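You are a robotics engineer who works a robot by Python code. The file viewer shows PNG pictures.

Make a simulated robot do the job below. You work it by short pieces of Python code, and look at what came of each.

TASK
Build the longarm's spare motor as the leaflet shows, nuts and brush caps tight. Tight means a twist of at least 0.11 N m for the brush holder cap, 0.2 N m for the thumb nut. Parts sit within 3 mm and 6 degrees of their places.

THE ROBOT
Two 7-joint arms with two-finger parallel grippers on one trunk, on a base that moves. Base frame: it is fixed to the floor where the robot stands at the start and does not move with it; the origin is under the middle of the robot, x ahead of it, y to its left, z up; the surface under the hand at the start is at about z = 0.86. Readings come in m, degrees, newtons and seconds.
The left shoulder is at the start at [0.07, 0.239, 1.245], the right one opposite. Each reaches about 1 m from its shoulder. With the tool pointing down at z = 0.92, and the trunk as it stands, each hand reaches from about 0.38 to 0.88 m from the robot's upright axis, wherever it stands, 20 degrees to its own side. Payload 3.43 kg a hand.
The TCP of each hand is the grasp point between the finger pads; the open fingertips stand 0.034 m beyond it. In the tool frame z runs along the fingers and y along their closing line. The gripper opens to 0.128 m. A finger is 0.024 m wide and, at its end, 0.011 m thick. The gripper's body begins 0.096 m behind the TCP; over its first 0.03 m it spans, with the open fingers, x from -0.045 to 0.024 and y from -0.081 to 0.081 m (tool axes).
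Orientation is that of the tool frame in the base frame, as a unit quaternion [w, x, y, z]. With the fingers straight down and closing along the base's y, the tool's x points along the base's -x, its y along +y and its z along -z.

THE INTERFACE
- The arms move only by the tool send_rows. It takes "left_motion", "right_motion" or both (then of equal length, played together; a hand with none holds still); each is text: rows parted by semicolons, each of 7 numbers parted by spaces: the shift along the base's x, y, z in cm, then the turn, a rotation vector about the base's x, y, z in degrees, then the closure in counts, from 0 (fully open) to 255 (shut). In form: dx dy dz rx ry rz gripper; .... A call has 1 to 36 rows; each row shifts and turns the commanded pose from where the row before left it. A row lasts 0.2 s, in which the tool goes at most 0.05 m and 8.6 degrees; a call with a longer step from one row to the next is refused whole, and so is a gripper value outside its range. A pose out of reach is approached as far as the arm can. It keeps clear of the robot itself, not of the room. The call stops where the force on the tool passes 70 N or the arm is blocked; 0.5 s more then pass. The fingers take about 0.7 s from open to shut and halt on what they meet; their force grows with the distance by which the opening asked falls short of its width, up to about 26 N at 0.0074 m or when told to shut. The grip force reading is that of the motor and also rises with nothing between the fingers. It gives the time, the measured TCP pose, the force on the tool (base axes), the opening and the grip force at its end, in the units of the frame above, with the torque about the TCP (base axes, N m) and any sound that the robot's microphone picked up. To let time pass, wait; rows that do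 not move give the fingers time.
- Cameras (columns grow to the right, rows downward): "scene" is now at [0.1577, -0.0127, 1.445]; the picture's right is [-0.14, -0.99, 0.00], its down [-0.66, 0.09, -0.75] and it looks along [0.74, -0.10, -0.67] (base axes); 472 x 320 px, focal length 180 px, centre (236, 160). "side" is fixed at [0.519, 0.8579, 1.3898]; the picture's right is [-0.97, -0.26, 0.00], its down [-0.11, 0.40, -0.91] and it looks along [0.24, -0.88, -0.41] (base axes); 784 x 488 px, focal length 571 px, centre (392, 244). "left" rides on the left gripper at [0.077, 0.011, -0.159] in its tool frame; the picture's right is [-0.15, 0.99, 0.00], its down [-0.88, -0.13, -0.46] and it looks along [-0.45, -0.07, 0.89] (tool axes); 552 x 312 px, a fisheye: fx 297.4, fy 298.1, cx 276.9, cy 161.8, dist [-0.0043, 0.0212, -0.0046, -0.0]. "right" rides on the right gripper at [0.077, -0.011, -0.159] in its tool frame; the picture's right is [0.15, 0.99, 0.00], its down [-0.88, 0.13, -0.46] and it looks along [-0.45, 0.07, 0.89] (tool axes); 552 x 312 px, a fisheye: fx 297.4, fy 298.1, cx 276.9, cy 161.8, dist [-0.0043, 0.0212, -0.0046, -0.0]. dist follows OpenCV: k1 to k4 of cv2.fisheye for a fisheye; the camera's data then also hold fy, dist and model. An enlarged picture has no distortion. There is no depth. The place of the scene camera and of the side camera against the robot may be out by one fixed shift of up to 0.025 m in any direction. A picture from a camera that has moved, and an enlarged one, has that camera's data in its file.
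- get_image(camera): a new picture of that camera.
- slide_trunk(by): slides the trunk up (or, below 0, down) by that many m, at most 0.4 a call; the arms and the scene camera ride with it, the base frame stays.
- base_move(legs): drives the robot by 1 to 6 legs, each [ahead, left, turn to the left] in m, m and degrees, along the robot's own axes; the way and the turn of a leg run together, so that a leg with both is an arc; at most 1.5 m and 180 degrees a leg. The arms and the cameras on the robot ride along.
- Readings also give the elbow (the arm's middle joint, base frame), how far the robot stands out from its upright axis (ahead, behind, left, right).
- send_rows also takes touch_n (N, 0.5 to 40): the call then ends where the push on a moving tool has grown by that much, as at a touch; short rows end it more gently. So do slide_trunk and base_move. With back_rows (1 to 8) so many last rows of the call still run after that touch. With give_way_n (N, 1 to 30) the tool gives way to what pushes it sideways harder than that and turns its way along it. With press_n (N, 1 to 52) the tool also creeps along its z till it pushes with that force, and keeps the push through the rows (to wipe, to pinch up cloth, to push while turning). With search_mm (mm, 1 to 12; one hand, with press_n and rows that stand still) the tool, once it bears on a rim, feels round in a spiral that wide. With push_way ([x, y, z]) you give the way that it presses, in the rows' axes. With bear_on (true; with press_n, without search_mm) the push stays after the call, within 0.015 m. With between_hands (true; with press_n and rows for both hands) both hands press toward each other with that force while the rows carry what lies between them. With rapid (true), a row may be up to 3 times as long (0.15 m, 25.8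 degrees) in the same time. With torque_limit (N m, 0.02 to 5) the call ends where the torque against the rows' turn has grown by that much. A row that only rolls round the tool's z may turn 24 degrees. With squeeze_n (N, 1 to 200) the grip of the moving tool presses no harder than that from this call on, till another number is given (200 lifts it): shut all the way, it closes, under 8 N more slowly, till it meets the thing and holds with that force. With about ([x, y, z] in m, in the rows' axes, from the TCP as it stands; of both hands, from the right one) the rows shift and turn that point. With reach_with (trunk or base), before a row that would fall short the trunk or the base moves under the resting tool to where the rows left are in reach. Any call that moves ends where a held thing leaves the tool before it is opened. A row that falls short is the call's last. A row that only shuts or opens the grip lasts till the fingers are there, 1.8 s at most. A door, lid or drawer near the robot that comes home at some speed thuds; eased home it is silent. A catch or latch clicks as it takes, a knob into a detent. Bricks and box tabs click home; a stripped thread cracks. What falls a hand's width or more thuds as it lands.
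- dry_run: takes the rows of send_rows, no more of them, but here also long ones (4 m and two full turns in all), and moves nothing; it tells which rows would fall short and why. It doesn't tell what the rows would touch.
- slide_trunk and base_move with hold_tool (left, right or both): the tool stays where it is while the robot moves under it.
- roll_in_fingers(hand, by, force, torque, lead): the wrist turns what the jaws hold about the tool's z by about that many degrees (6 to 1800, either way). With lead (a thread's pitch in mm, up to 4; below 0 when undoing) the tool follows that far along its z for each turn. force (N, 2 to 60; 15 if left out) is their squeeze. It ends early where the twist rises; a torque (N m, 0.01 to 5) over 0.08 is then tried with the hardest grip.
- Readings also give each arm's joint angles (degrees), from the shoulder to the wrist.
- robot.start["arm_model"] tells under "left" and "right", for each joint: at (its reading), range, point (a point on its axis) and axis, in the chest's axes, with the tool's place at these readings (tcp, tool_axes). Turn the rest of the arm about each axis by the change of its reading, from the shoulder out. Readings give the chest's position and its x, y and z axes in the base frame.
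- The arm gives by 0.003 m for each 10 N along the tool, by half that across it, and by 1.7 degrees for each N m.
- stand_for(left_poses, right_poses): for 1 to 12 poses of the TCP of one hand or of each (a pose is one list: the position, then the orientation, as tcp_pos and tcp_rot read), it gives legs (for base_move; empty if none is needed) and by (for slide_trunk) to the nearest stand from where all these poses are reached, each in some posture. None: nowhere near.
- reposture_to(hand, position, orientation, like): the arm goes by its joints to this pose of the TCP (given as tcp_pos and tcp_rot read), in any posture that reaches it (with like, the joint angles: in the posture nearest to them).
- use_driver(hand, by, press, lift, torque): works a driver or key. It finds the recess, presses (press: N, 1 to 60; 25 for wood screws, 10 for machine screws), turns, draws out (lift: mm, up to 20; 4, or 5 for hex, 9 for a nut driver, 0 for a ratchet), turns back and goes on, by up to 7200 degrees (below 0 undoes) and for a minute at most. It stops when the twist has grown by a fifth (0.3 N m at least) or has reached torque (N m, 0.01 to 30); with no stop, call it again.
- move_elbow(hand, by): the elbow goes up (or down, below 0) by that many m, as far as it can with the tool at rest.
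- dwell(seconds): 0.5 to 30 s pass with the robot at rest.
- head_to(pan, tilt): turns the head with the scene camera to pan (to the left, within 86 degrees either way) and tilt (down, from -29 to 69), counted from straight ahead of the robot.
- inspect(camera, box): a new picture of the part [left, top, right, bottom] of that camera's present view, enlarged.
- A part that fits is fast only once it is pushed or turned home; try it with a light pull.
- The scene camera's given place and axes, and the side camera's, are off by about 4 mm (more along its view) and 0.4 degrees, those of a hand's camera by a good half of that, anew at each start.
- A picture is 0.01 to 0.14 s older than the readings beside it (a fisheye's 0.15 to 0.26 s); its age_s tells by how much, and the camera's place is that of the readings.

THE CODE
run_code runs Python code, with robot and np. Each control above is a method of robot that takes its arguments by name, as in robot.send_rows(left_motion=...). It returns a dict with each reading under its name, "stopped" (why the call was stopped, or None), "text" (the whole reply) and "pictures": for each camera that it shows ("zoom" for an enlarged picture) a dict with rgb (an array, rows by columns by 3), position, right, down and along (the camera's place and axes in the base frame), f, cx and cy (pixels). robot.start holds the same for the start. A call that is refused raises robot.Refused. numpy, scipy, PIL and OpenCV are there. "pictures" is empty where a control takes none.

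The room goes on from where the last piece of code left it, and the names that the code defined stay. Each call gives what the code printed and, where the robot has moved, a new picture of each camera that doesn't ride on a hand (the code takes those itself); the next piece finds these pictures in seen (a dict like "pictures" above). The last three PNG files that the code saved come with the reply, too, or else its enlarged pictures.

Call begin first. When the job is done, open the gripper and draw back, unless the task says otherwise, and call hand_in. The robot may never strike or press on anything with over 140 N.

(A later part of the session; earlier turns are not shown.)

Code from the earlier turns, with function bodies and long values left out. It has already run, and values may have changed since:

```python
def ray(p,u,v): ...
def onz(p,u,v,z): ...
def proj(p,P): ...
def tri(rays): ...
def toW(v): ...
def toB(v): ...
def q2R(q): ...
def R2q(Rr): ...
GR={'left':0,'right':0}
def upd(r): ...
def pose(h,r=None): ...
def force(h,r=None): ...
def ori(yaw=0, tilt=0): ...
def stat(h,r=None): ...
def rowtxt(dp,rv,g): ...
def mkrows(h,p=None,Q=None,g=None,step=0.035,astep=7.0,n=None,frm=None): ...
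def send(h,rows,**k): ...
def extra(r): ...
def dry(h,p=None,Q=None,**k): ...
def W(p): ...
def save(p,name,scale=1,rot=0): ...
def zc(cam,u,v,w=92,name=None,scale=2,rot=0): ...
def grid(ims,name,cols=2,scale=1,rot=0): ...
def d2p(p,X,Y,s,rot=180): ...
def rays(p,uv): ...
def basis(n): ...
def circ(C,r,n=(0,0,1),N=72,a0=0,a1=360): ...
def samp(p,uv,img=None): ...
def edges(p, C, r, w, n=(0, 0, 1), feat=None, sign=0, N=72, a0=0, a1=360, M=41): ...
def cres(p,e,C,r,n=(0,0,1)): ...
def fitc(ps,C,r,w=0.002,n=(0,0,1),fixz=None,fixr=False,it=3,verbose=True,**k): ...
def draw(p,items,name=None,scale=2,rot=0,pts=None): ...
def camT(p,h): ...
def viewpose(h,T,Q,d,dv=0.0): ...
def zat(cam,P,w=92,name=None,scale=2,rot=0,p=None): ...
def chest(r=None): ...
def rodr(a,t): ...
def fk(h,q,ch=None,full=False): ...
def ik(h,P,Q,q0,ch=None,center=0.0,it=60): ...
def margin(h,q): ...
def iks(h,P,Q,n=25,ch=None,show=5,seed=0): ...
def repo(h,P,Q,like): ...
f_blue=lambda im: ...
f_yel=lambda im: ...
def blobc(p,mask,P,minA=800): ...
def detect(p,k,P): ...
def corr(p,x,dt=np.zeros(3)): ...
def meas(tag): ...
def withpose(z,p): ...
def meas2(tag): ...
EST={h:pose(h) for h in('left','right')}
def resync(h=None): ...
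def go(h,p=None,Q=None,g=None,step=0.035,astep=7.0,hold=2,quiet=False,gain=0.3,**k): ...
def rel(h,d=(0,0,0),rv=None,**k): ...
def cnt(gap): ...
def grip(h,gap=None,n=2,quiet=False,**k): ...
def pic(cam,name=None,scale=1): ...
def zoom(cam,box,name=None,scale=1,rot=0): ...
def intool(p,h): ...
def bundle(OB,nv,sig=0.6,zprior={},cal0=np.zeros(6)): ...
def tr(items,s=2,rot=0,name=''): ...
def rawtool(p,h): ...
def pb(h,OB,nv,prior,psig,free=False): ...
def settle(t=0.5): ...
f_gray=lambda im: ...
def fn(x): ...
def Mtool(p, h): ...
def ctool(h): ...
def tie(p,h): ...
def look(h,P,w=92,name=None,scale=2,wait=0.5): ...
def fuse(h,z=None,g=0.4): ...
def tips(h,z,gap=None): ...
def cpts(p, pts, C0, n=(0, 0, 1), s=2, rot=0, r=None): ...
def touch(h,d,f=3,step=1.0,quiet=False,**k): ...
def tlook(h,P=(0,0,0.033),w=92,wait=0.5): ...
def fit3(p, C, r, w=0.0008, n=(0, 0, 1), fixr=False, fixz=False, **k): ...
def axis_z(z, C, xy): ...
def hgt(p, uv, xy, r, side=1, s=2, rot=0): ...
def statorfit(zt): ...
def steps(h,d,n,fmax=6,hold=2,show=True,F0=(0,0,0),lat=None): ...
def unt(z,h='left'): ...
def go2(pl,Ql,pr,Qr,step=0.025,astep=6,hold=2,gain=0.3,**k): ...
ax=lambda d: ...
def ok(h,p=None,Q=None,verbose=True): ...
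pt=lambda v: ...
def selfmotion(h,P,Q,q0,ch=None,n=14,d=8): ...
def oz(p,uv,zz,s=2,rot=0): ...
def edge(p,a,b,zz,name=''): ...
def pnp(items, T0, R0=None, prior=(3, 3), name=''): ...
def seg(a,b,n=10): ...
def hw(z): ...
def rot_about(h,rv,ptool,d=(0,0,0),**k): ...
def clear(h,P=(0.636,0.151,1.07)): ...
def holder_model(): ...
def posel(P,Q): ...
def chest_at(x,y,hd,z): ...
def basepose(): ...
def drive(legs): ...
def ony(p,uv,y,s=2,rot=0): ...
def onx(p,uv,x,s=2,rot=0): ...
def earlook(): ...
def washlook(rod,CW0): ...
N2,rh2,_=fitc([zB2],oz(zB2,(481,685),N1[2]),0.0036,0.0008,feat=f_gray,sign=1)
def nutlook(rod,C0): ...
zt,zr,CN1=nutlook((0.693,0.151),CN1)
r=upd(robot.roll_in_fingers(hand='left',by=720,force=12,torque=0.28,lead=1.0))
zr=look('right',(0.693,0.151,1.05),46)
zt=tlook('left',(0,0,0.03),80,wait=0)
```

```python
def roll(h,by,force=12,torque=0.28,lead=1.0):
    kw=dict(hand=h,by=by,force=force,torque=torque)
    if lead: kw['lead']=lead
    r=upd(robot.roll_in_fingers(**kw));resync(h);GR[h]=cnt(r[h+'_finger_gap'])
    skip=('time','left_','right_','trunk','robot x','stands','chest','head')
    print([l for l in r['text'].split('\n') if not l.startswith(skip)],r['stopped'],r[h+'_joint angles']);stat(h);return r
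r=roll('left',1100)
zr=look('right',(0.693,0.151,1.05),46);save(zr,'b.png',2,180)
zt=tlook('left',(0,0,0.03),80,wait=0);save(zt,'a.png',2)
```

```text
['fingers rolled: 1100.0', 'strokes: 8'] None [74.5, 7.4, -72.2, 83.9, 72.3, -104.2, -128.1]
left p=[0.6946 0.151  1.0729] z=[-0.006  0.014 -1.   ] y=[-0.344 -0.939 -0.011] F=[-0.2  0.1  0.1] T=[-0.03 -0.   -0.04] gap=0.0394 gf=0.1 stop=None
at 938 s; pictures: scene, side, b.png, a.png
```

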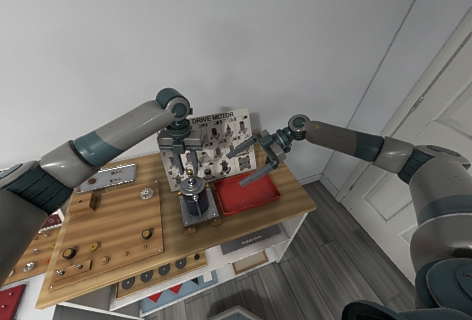

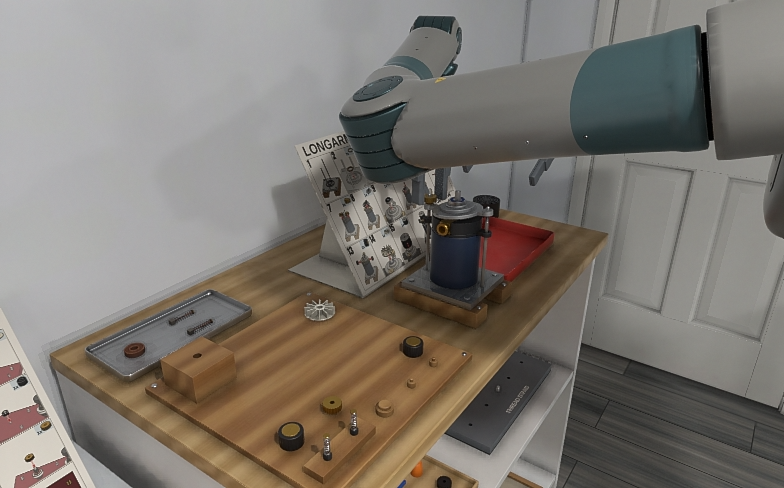

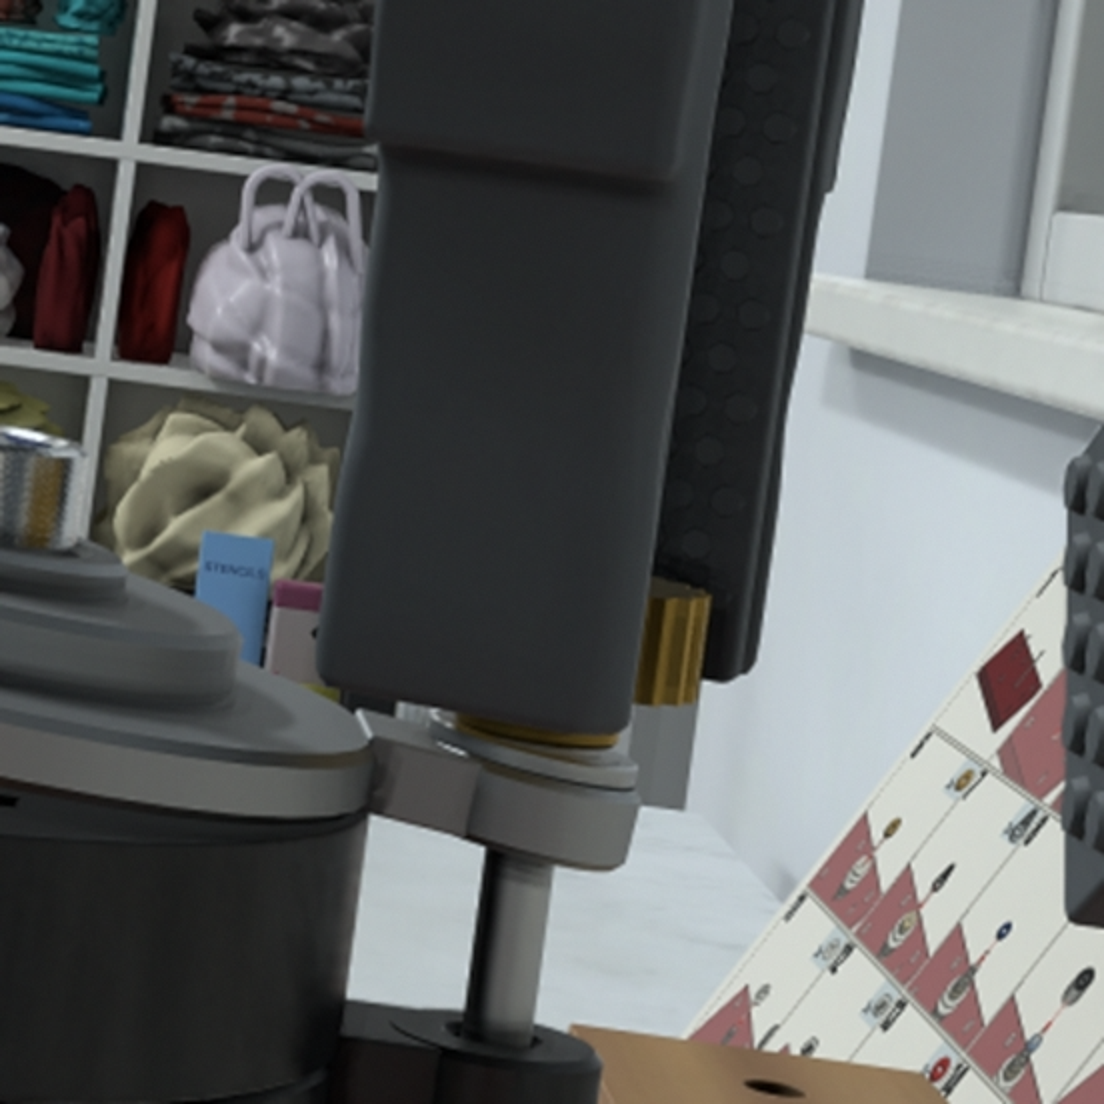

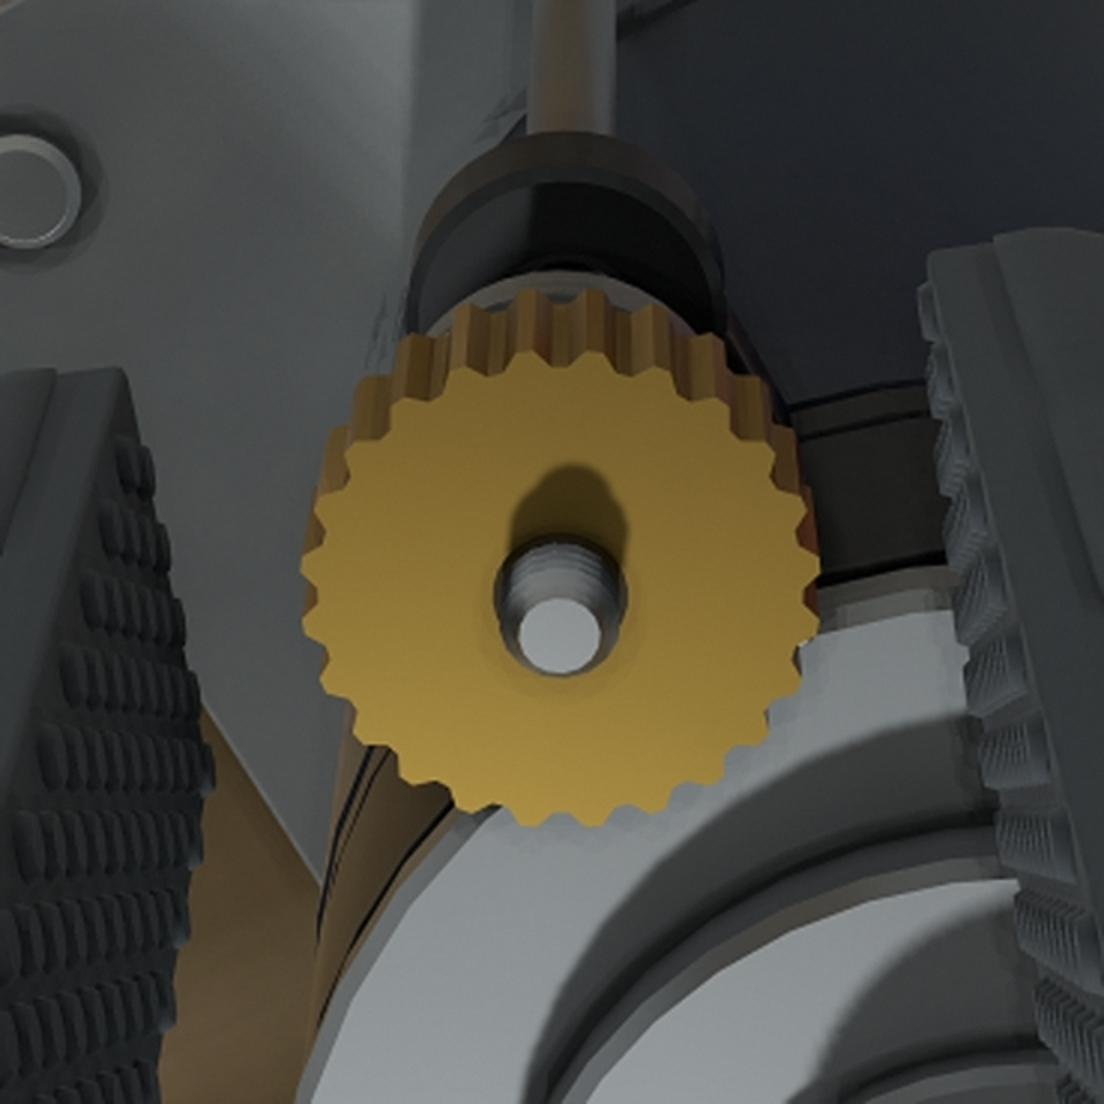

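```python
zr=look('right',(0.636,0.151,1.04),140,wait=0);save(zr,'b.png',2,180)
zt=look('left',(0.636,0.151,1.04),200,wait=0);save(zt,'a.png',2)
```

```text
at 938 s; pictures: b.png, a.png
```

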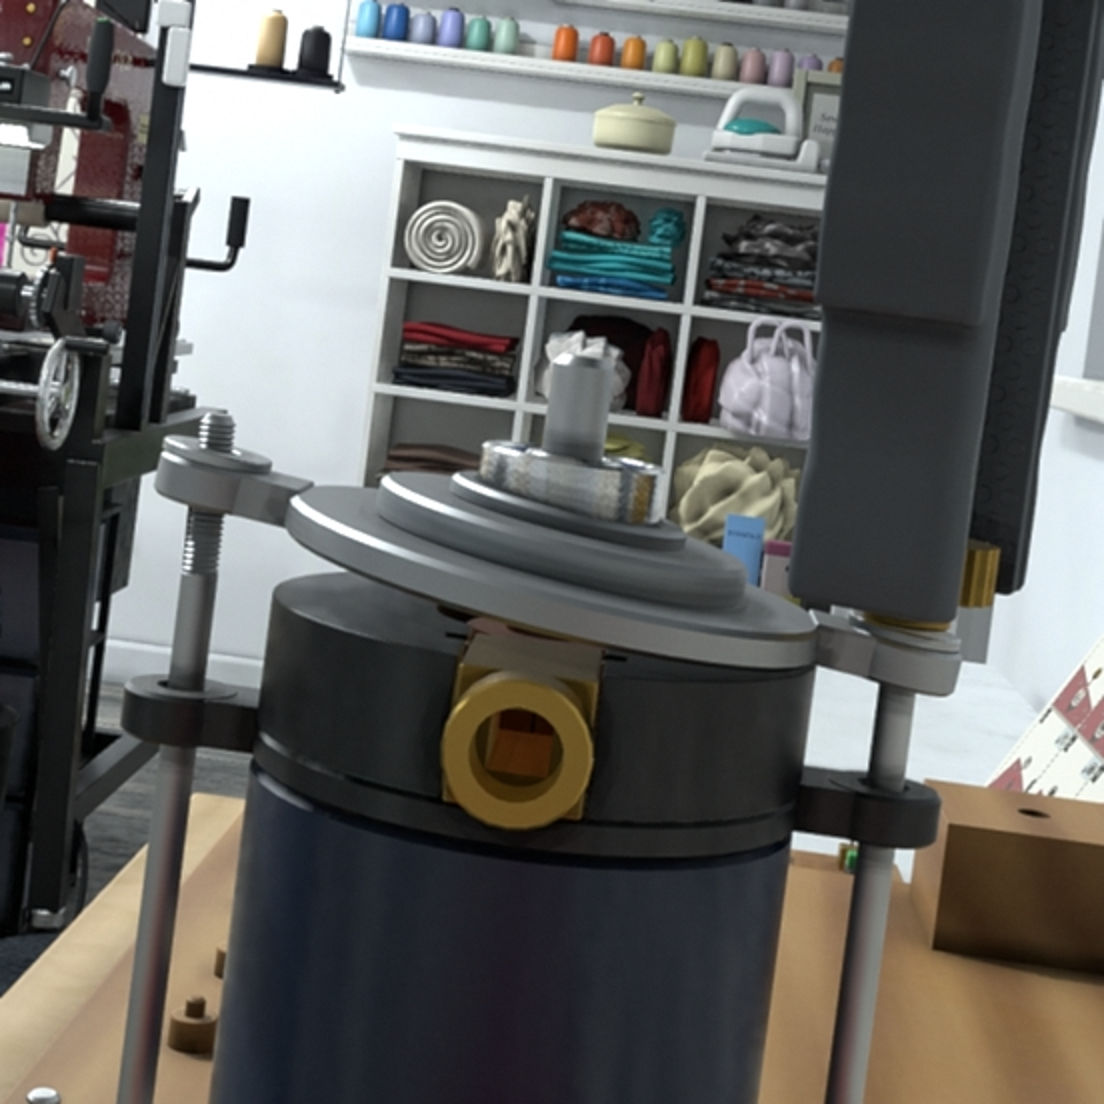

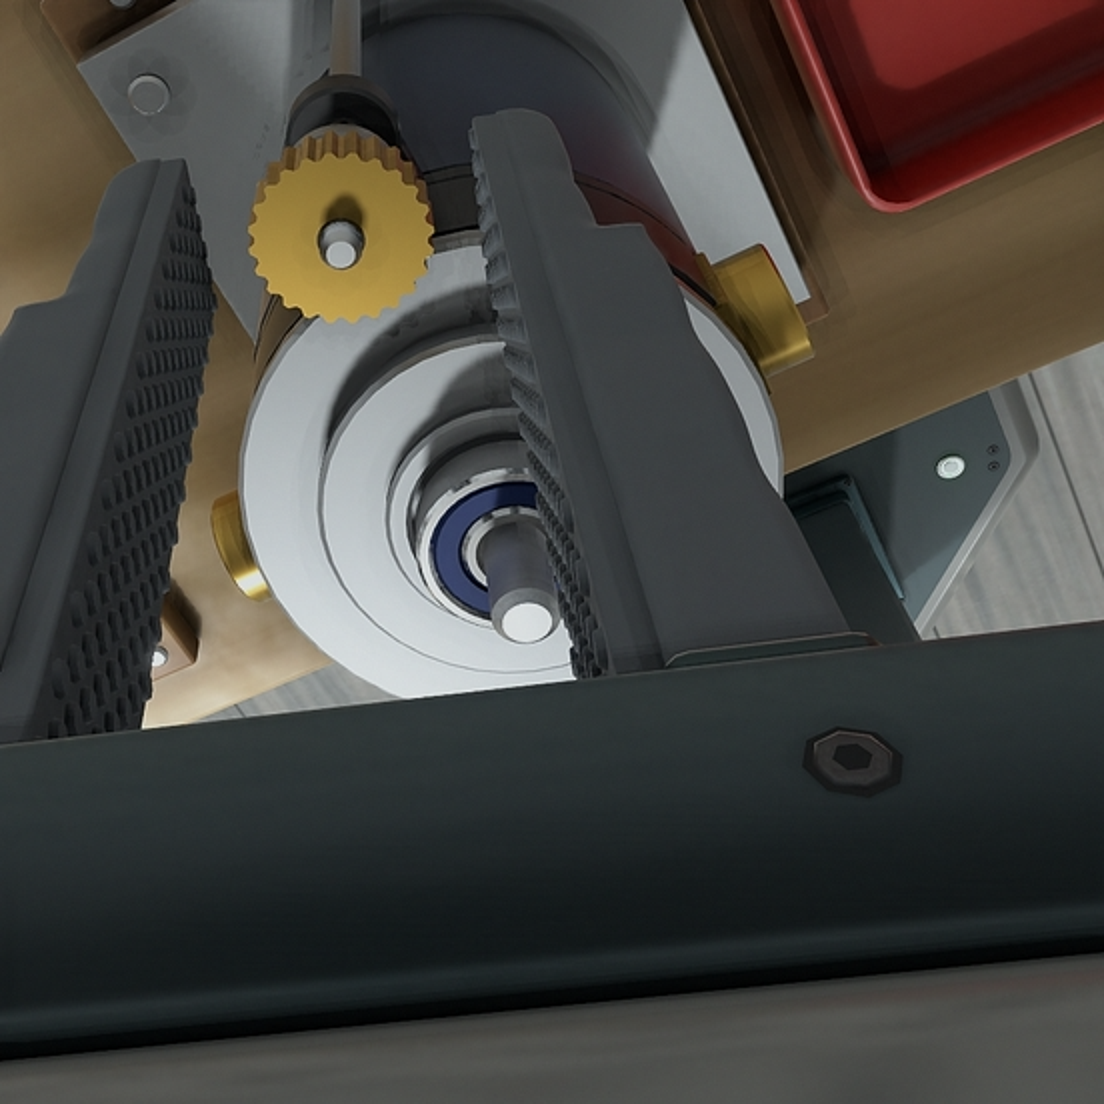

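```python
r=roll('left',-500,force=12,torque=0.28,lead=-1.0)
zr=look('right',(0.636,0.151,1.04),140);save(zr,'b.png',2,180)
zr2=look('right',(0.693,0.151,1.05),46,wait=0);save(zr2,'a.png',2,180)
```

```text
['fingers rolled: -500.0', 'strokes: 5'] None [72.2, 6.5, -68.1, 83.9, 69.4, -107.6, 22.8]
left p=[0.6932 0.1513 1.0749] z=[-0.008  0.017 -1.   ] y=[0.746 0.666 0.005] F=[-0.1 -0.4  0.2] T=[0.01 0.01 0.01] gap=0.0387 gf=0.1 stop=None
at 974 s; pictures: scene, side, b.png, a.png
```

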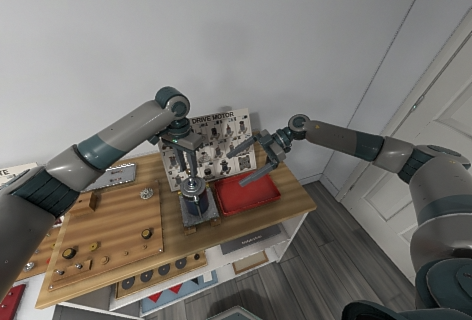

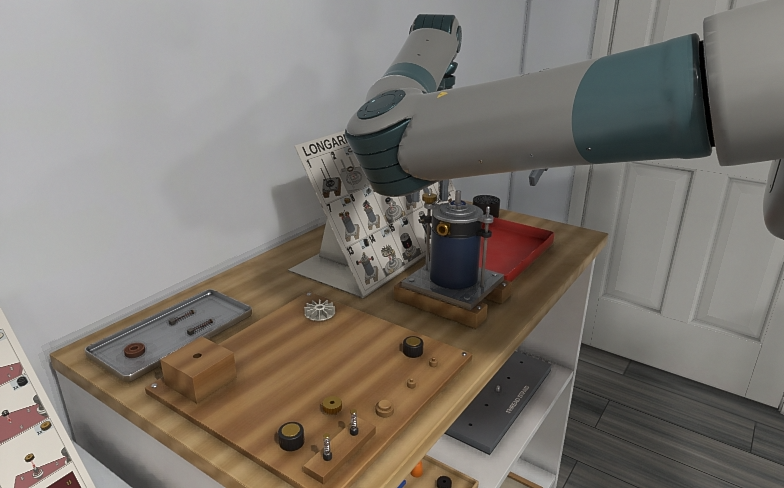

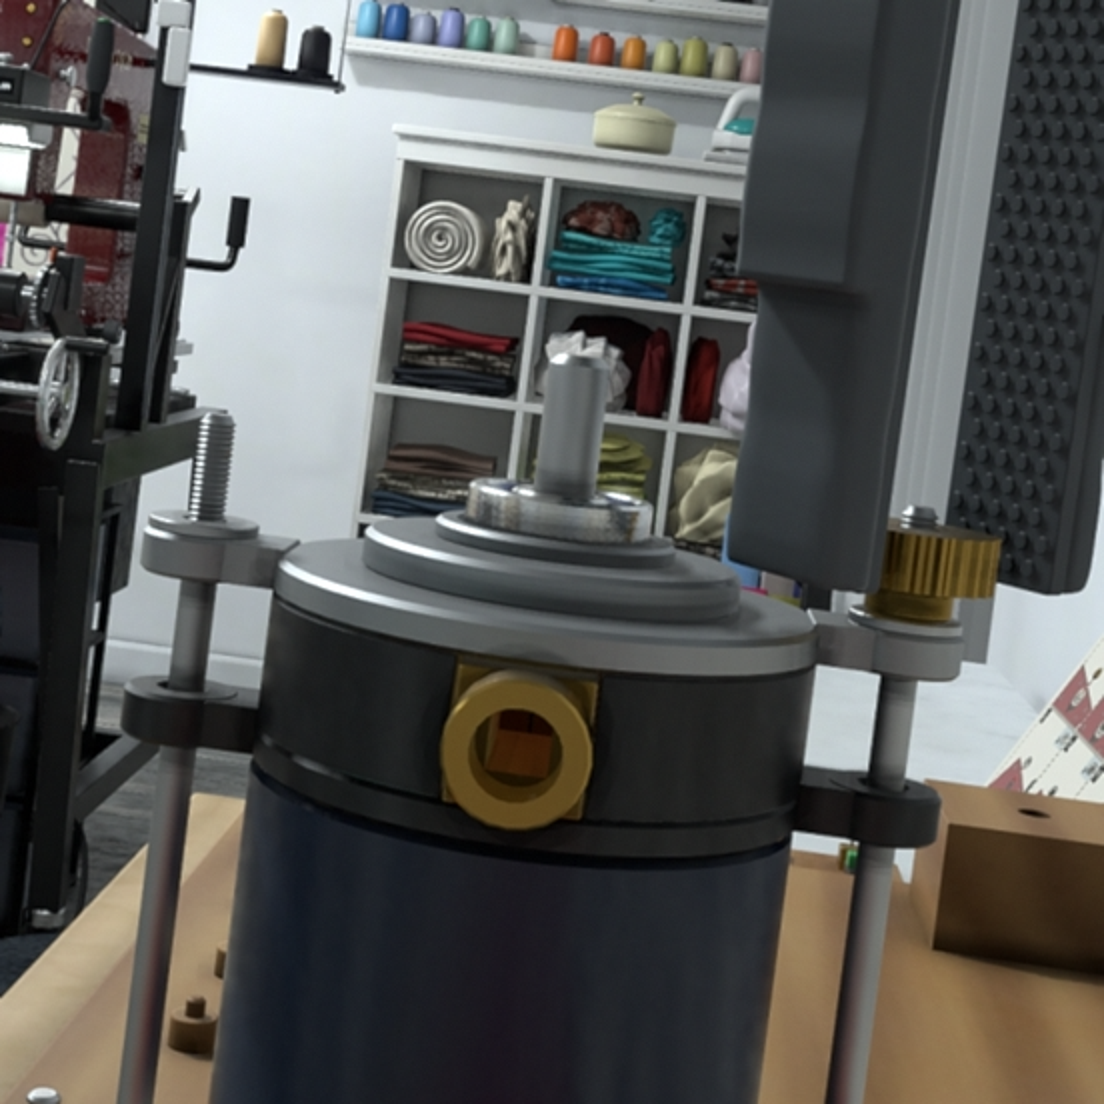

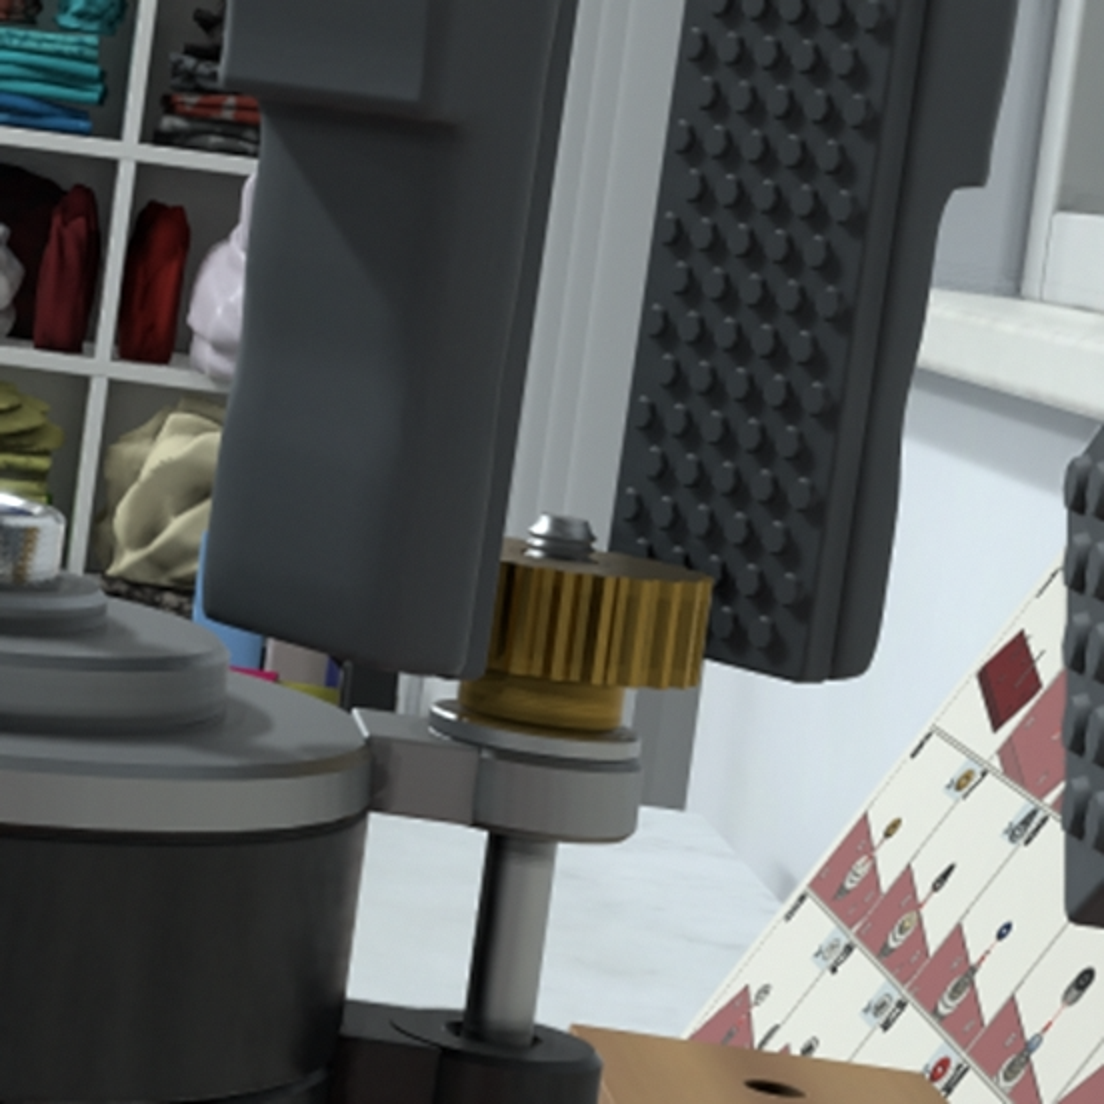

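```python
rel('left',(0,0,30),step=0.008,quiet=True);rel('left',(0,0,25),step=0.012,quiet=True)
zr=look('right',(0.579,0.151,1.04),46);save(zr,'b.png',2,180)
for P,Q,s in (((0.67,0.25,1.135),ori(0),0.025),((0.61,0.48,1.09),ori(0),0.03),((N2[0],N2[1],0.96),ori(0),0.03),((N2[0],N2[1],0.925),ori(0),0.012)):
    if not ok('left',P,Q): break
    r=go('left',P,Q,step=s,quiet=True,g=cnt(0.038))
stat('left');clear('left')
zt=tlook('left',(0,0,0.04),80);H=EST['left'][0][2]
C,rw,_=fitc(zt,(0,0,H-0.885),0.00338,0.002,feat=f_gray,sign=1)
draw(zt,[circ(C,rw),circ(C,0.0131),*tips('left',zt)],'a.png');
```

```text
left p=[0.6078 0.5237 0.9234] z=[-0.     0.002 -1.   ] y=[-0.001  1.     0.002] F=[ 0.3 -0.3 -0.5] T=[-0.02 -0.02  0.05] gap=0.0387 gf=0.1 stop=None
left q [62.8, 56.5, -82.8, 108.5, 70.6, -79.9, 53.0] elbow [0.38  0.767 1.231] link distances [0.617 0.385]
circle [-0.0011  0.0005  0.0395] dia 6.8 mad 0.011 n 76
at 985 s; pictures: scene, side, b.png, a.png
```

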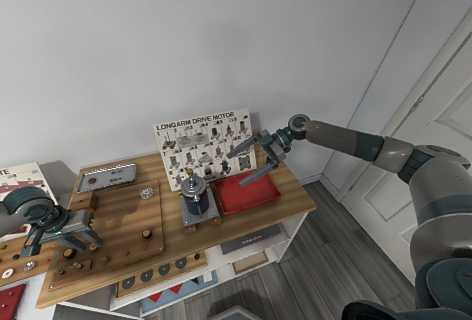

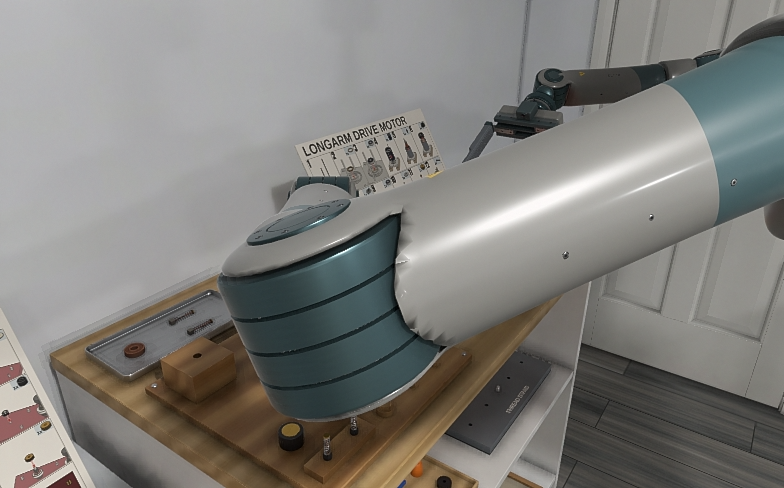

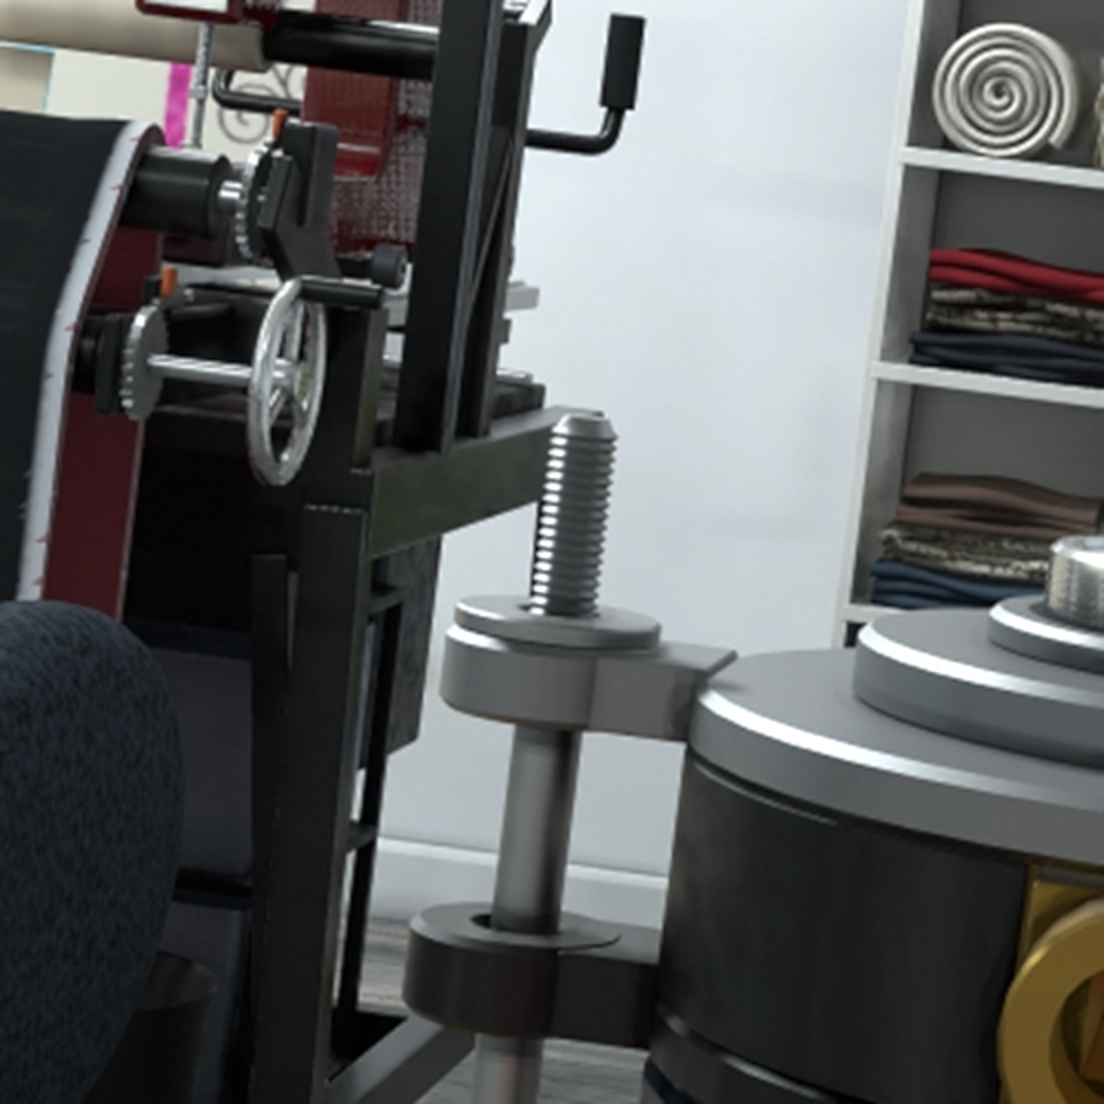

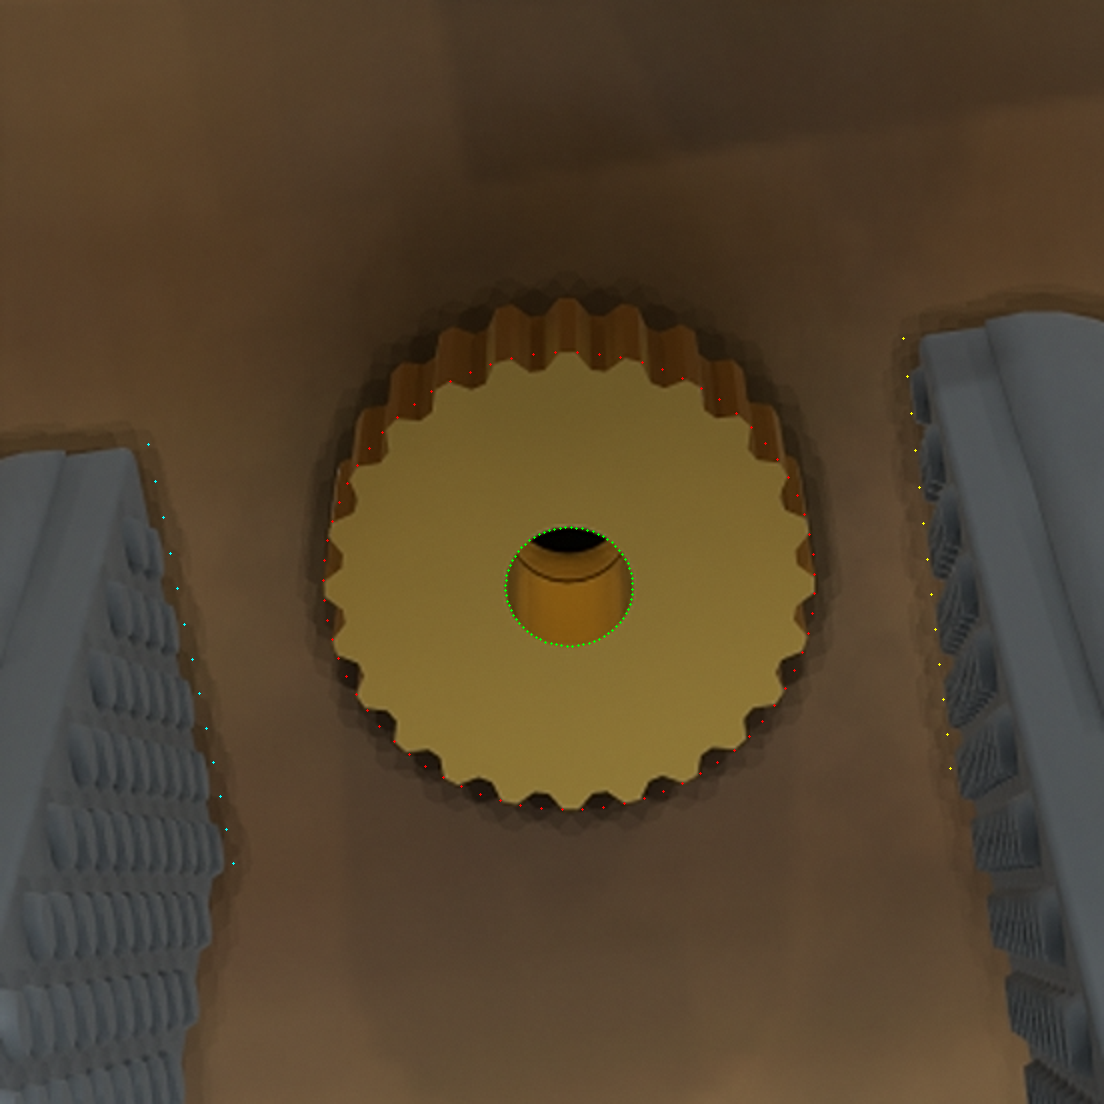

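```python
p=EST['left'][0];go('left',(p[0]+0.0007,p[1]+0.0005,0.9116),ori(0),step=0.004,quiet=True)
zt=tlook('left',(0,0,0.028),80);stat('left')
C,rw,_=fitc(zt,(0,0,0.0262),0.00338,0.002,feat=f_gray,sign=1)
if abs(C[0])>0.0005: rel('left',(-C[0]*0.6e3,C[1]*0.6e3,0),quiet=True,gain=0)
grip('left',None,n=7,squeeze_n=15)
rel('left',(0,0,14),step=0.003)
zt=tlook('left',(0,0,0.028),80);CN2,rw,_=fitc(zt,(0,0,0.0262),0.00338,0.002,feat=f_gray,sign=1)
draw(zt,[circ(CN2,rw),circ(CN2,0.0131),*tips('left',zt)],'c.png');
T=(0.5790+CN2[0],0.1513)
for P,s in (((0.60,0.50,1.0),0.02),((0.58,0.33,1.13),0.03),((*T,1.13),0.03),((*T,1.095),0.01)):
    if not ok('left',P,ori(0)): break
    r=go('left',P,ori(0),step=s,quiet=True)
stat('left')
zt,zr,CN2=nutlook((0.579,0.151),CN2)
```

```text
left p=[0.6089 0.525  0.9114] z=[ 0.002  0.002 -1.   ] y=[-0.001  1.     0.002] F=[-0.3 -0.1  0.1] T=[0.   0.02 0.01] gap=0.0387 gf=0.1 stop=None
circle [-0.0001  0.      0.0262] dia 6.74 mad 0.011 n 76
  >> left joints allow a turn about the tool's z of: [230.0, -120.0]
left p=[0.6086 0.525  0.9117] z=[-0.002 -0.002 -1.   ] y=[-0.001  1.    -0.002] F=[ 0.   0.  -0.1] T=[-0.02  0.02  0.04] gap=0.025 gf=15.2 stop=None
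  >> left joints allow a turn about the tool's z of: [230.0, -120.0]
left p=[0.6087 0.5236 0.926 ] z=[-0.002 -0.002 -1.   ] y=[-0.001  1.    -0.002] F=[-0.4  0.2 -0.6] T=[-0.01  0.02  0.  ] gap=0.025 gf=15.2 stop=None
     err [-0.  -1.3  0.5] [-0.14  0.13  0.05]
circle [-0.0001 -0.      0.0262] dia 6.75 mad 0.011 n 73
left p=[0.5788 0.1517 1.0965] z=[ 0.001 -0.006 -1.   ] y=[ 0.001  1.    -0.006] F=[-0.2 -0.6 -0.7] T=[-0.03  0.01 -0.01] gap=0.025 gf=15.5 stop=None
circle [-0.0001  0.      0.0262] dia 6.74 mad 0.014 n 76
at 999 s; pictures: scene, side, c.png, a.png, b.png
```

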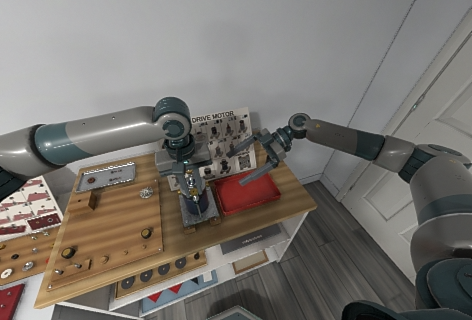

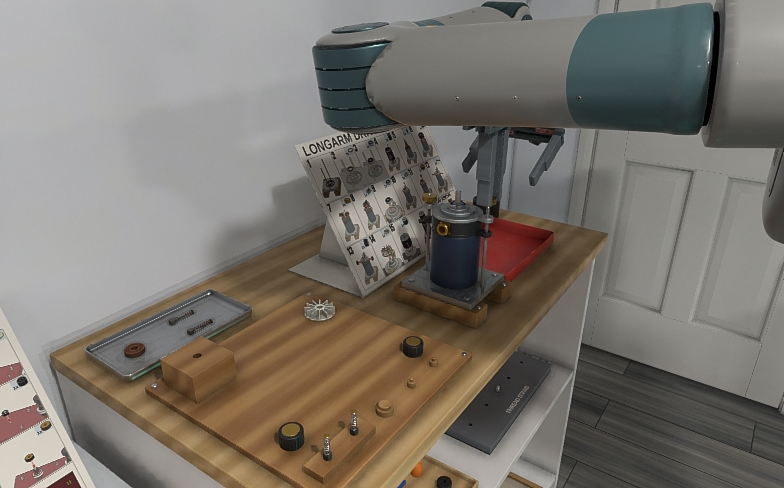

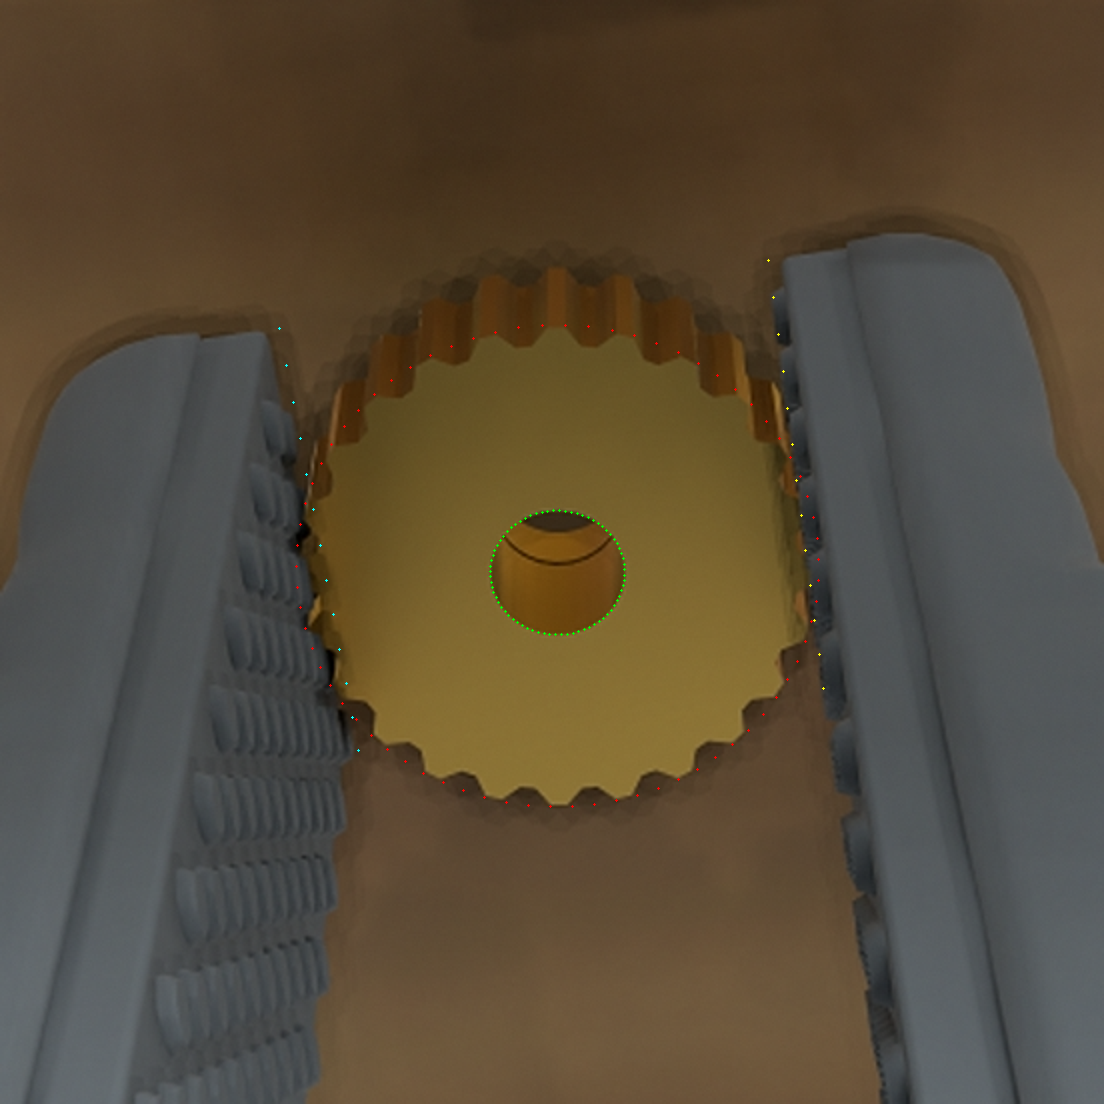

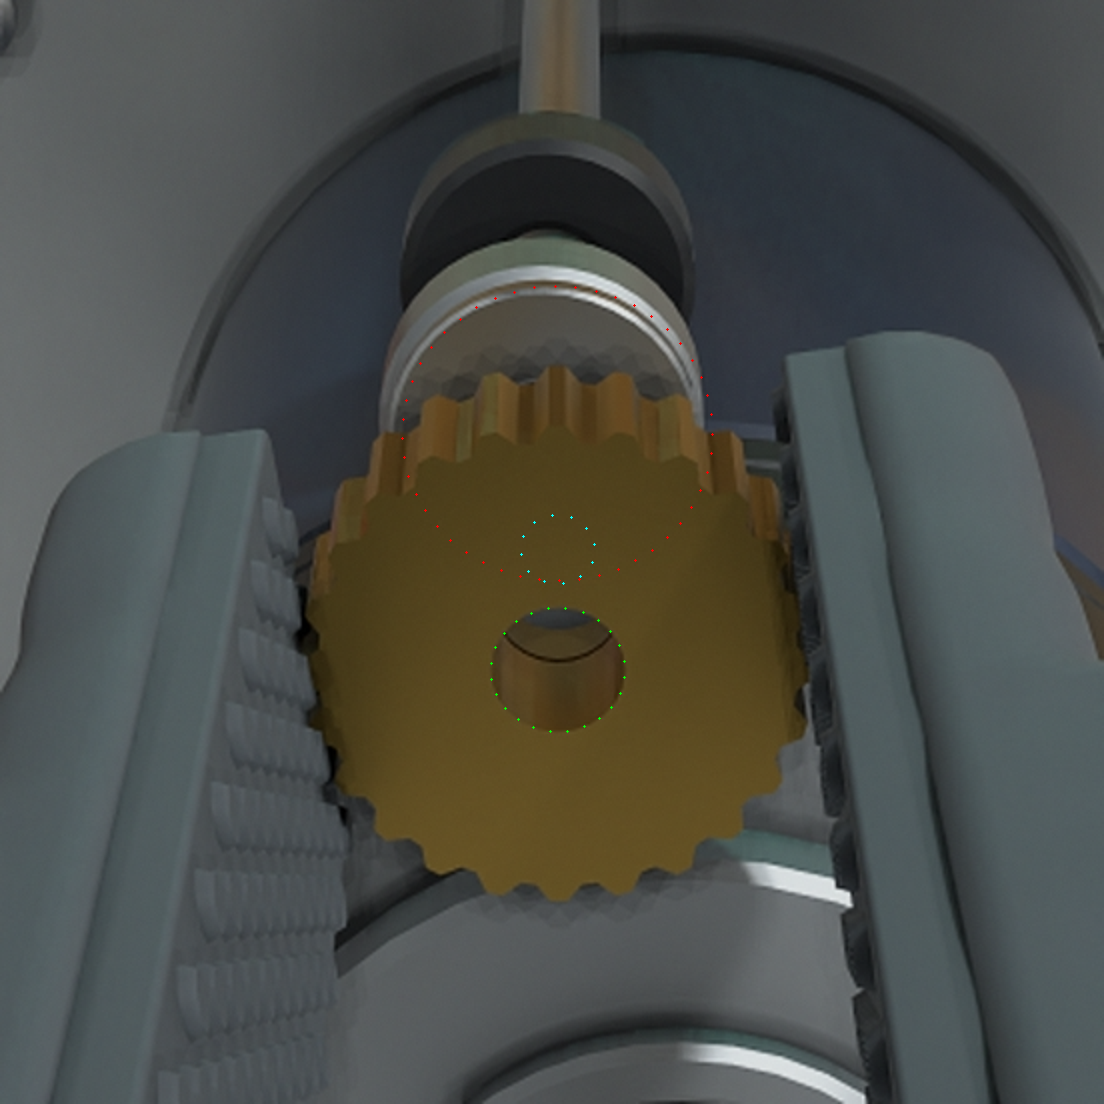

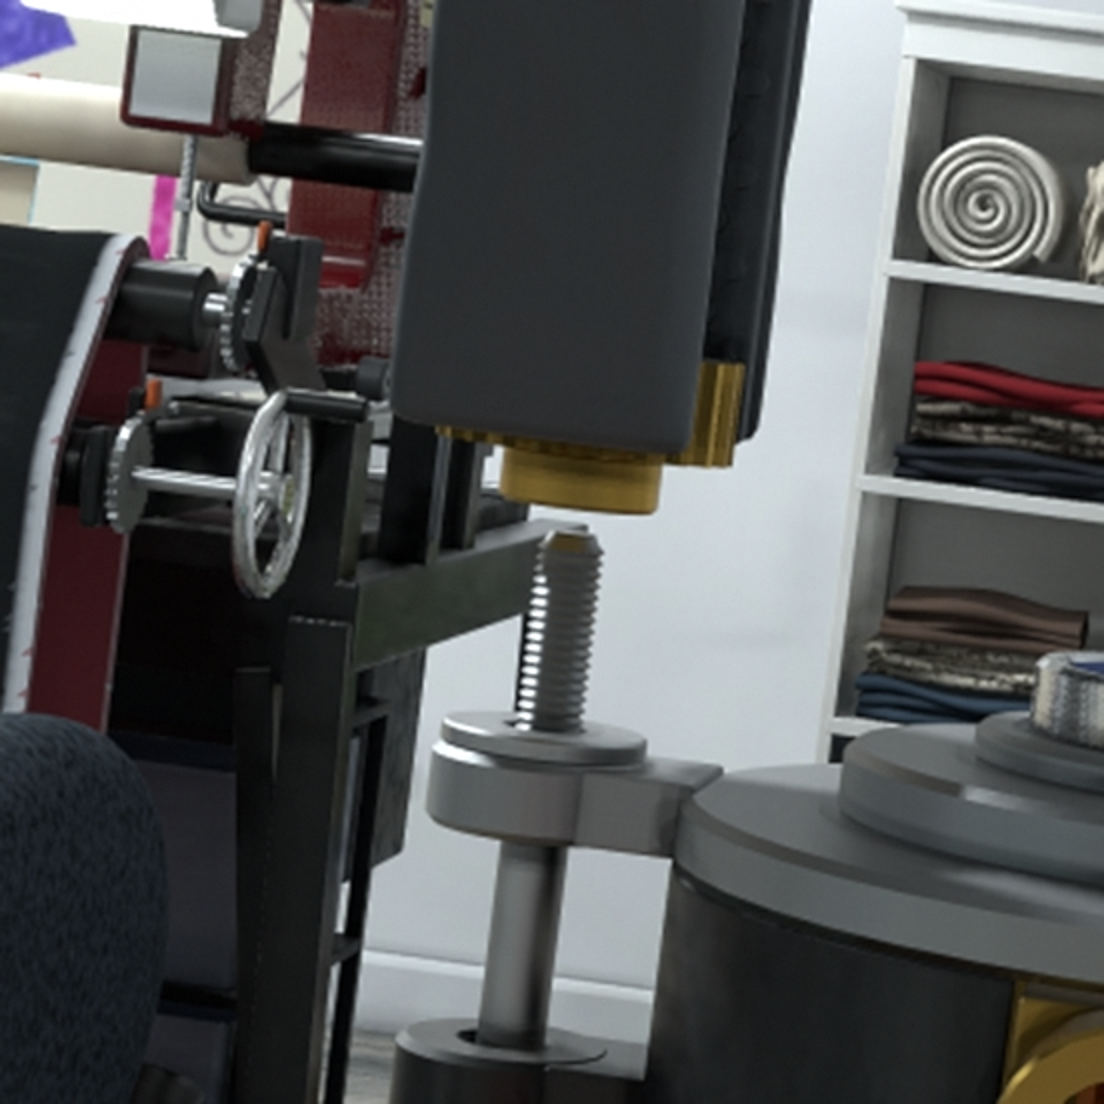

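```python
rel('left',(-0.1,0.15,0),quiet=True,gain=0)
o=steps('left',(0,0,-1.2),11,fmax=2.5,F0=(0,0,-0.4),lat=2.5)
if len(o)==11:
    F=np.mean([x[2] for x in o[-3:]],0);print(F)
    if np.hypot(F[0],F[1])>0.7: rel('left',(F[0]*0.3,F[1]*0.3,0),quiet=True,gain=0)
    o=steps('left',(0,0,-0.6),9,fmax=2.5,F0=(0,0,-0.4),lat=3)
zt,zr,C=nutlook((0.579,0.151),CN2)
```

```text
0 cmd [ 578.8  151.6 1094.2] meas [ 579.7  151.2 1094.4] F [ 0.6  0.  -0.2] T [ 0.01 -0.03  0.  ]  
1 cmd [ 578.8  151.6 1093. ] meas [ 578.1  151.3 1093.2] F [-0.1  0.4 -0.6] T [ 0.04 -0.01 -0.04]  
2 cmd [ 578.8  151.6 1091.8] meas [ 579.3  152.2 1092.3] F [-0.1  0.1 -0.3] T [-0.03 -0.   -0.02]  
3 cmd [ 578.8  151.6 1090.6] meas [ 577.9  151.4 1092. ] F [-0.2 -0.2 -0.6] T [ 0.01 -0.01  0.01]  
4 cmd [ 578.8  151.6 1089.4] meas [ 578.1  150.5 1089.9] F [ 0.3  0.3 -0.4] T [0.04 0.   0.03]  
5 cmd [ 578.8  151.6 1088.2] meas [ 577.8  151.2 1088.8] F [-0.5  0.  -0.5] T [-0.01 -0.04 -0.02]  
6 cmd [ 578.8  151.6 1087. ] meas [ 578.3  151.2 1088.4] F [ 0.1  0.3 -0.9] T [0.01 0.   0.01]  
7 cmd [ 578.8  151.6 1085.8] meas [ 579.5  151.3 1086.1] F [ 0.1  0.2 -0.3] T [-0.    0.01 -0.02]  
8 cmd [ 578.8  151.6 1084.6] meas [ 577.9  151.6 1085.5] F [-0.2 -0.1 -0.4] T [-0.02  0.   -0.01]  
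9 cmd [ 578.8  151.6 1083.4] meas [ 578.9  151.2 1083.2] F [ 0.1 -0.2 -0.6] T [-0.03 -0.02  0.02]  
10 cmd [ 578.8  151.6 1082.2] meas [ 578.4  151.3 1083.4] F [ 0.1  0.  -0.5] T [0.03 0.03 0.01]  
[ 0.0003 -0.0886 -0.4867]
0 cmd [ 578.8  151.6 1081.6] meas [ 577.3  151.1 1081.7] F [ 0.1  0.  -0.6] T [-0.04 -0.04  0.02]  
1 cmd [ 578.8  151.6 1081. ] meas [ 578.   151.2 1081. ] F [ 0.1  0.2 -0.5] T [ 0.   -0.01  0.02]  
2 cmd [ 578.8  151.6 1080.4] meas [ 578.2  151.1 1081.1] F [ 0.1  0.6 -0.5] T [-0.02 -0.01 -0.01]  
3 cmd [ 578.8  151.6 1079.8] meas [ 578.5  151.6 1080.3] F [-0.6  0.6 -0.5] T [0.07 0.02 0.01]  
4 cmd [ 578.8  151.6 1079.2] meas [ 578.5  151.6 1080.3] F [-0.7  0.8 -0.7] T [0.04 0.08 0.  ]  
5 cmd [ 578.8  151.6 1078.6] meas [ 578.5  151.6 1080.3] F [0.6 1.4 2.7] T [ 0.05 -0.02  0.01]  
circle [0.0002 0.     0.0262] dia 6.71 mad 0.013 n 76
at 1013 s; pictures: scene, side, a.png, b.png
```

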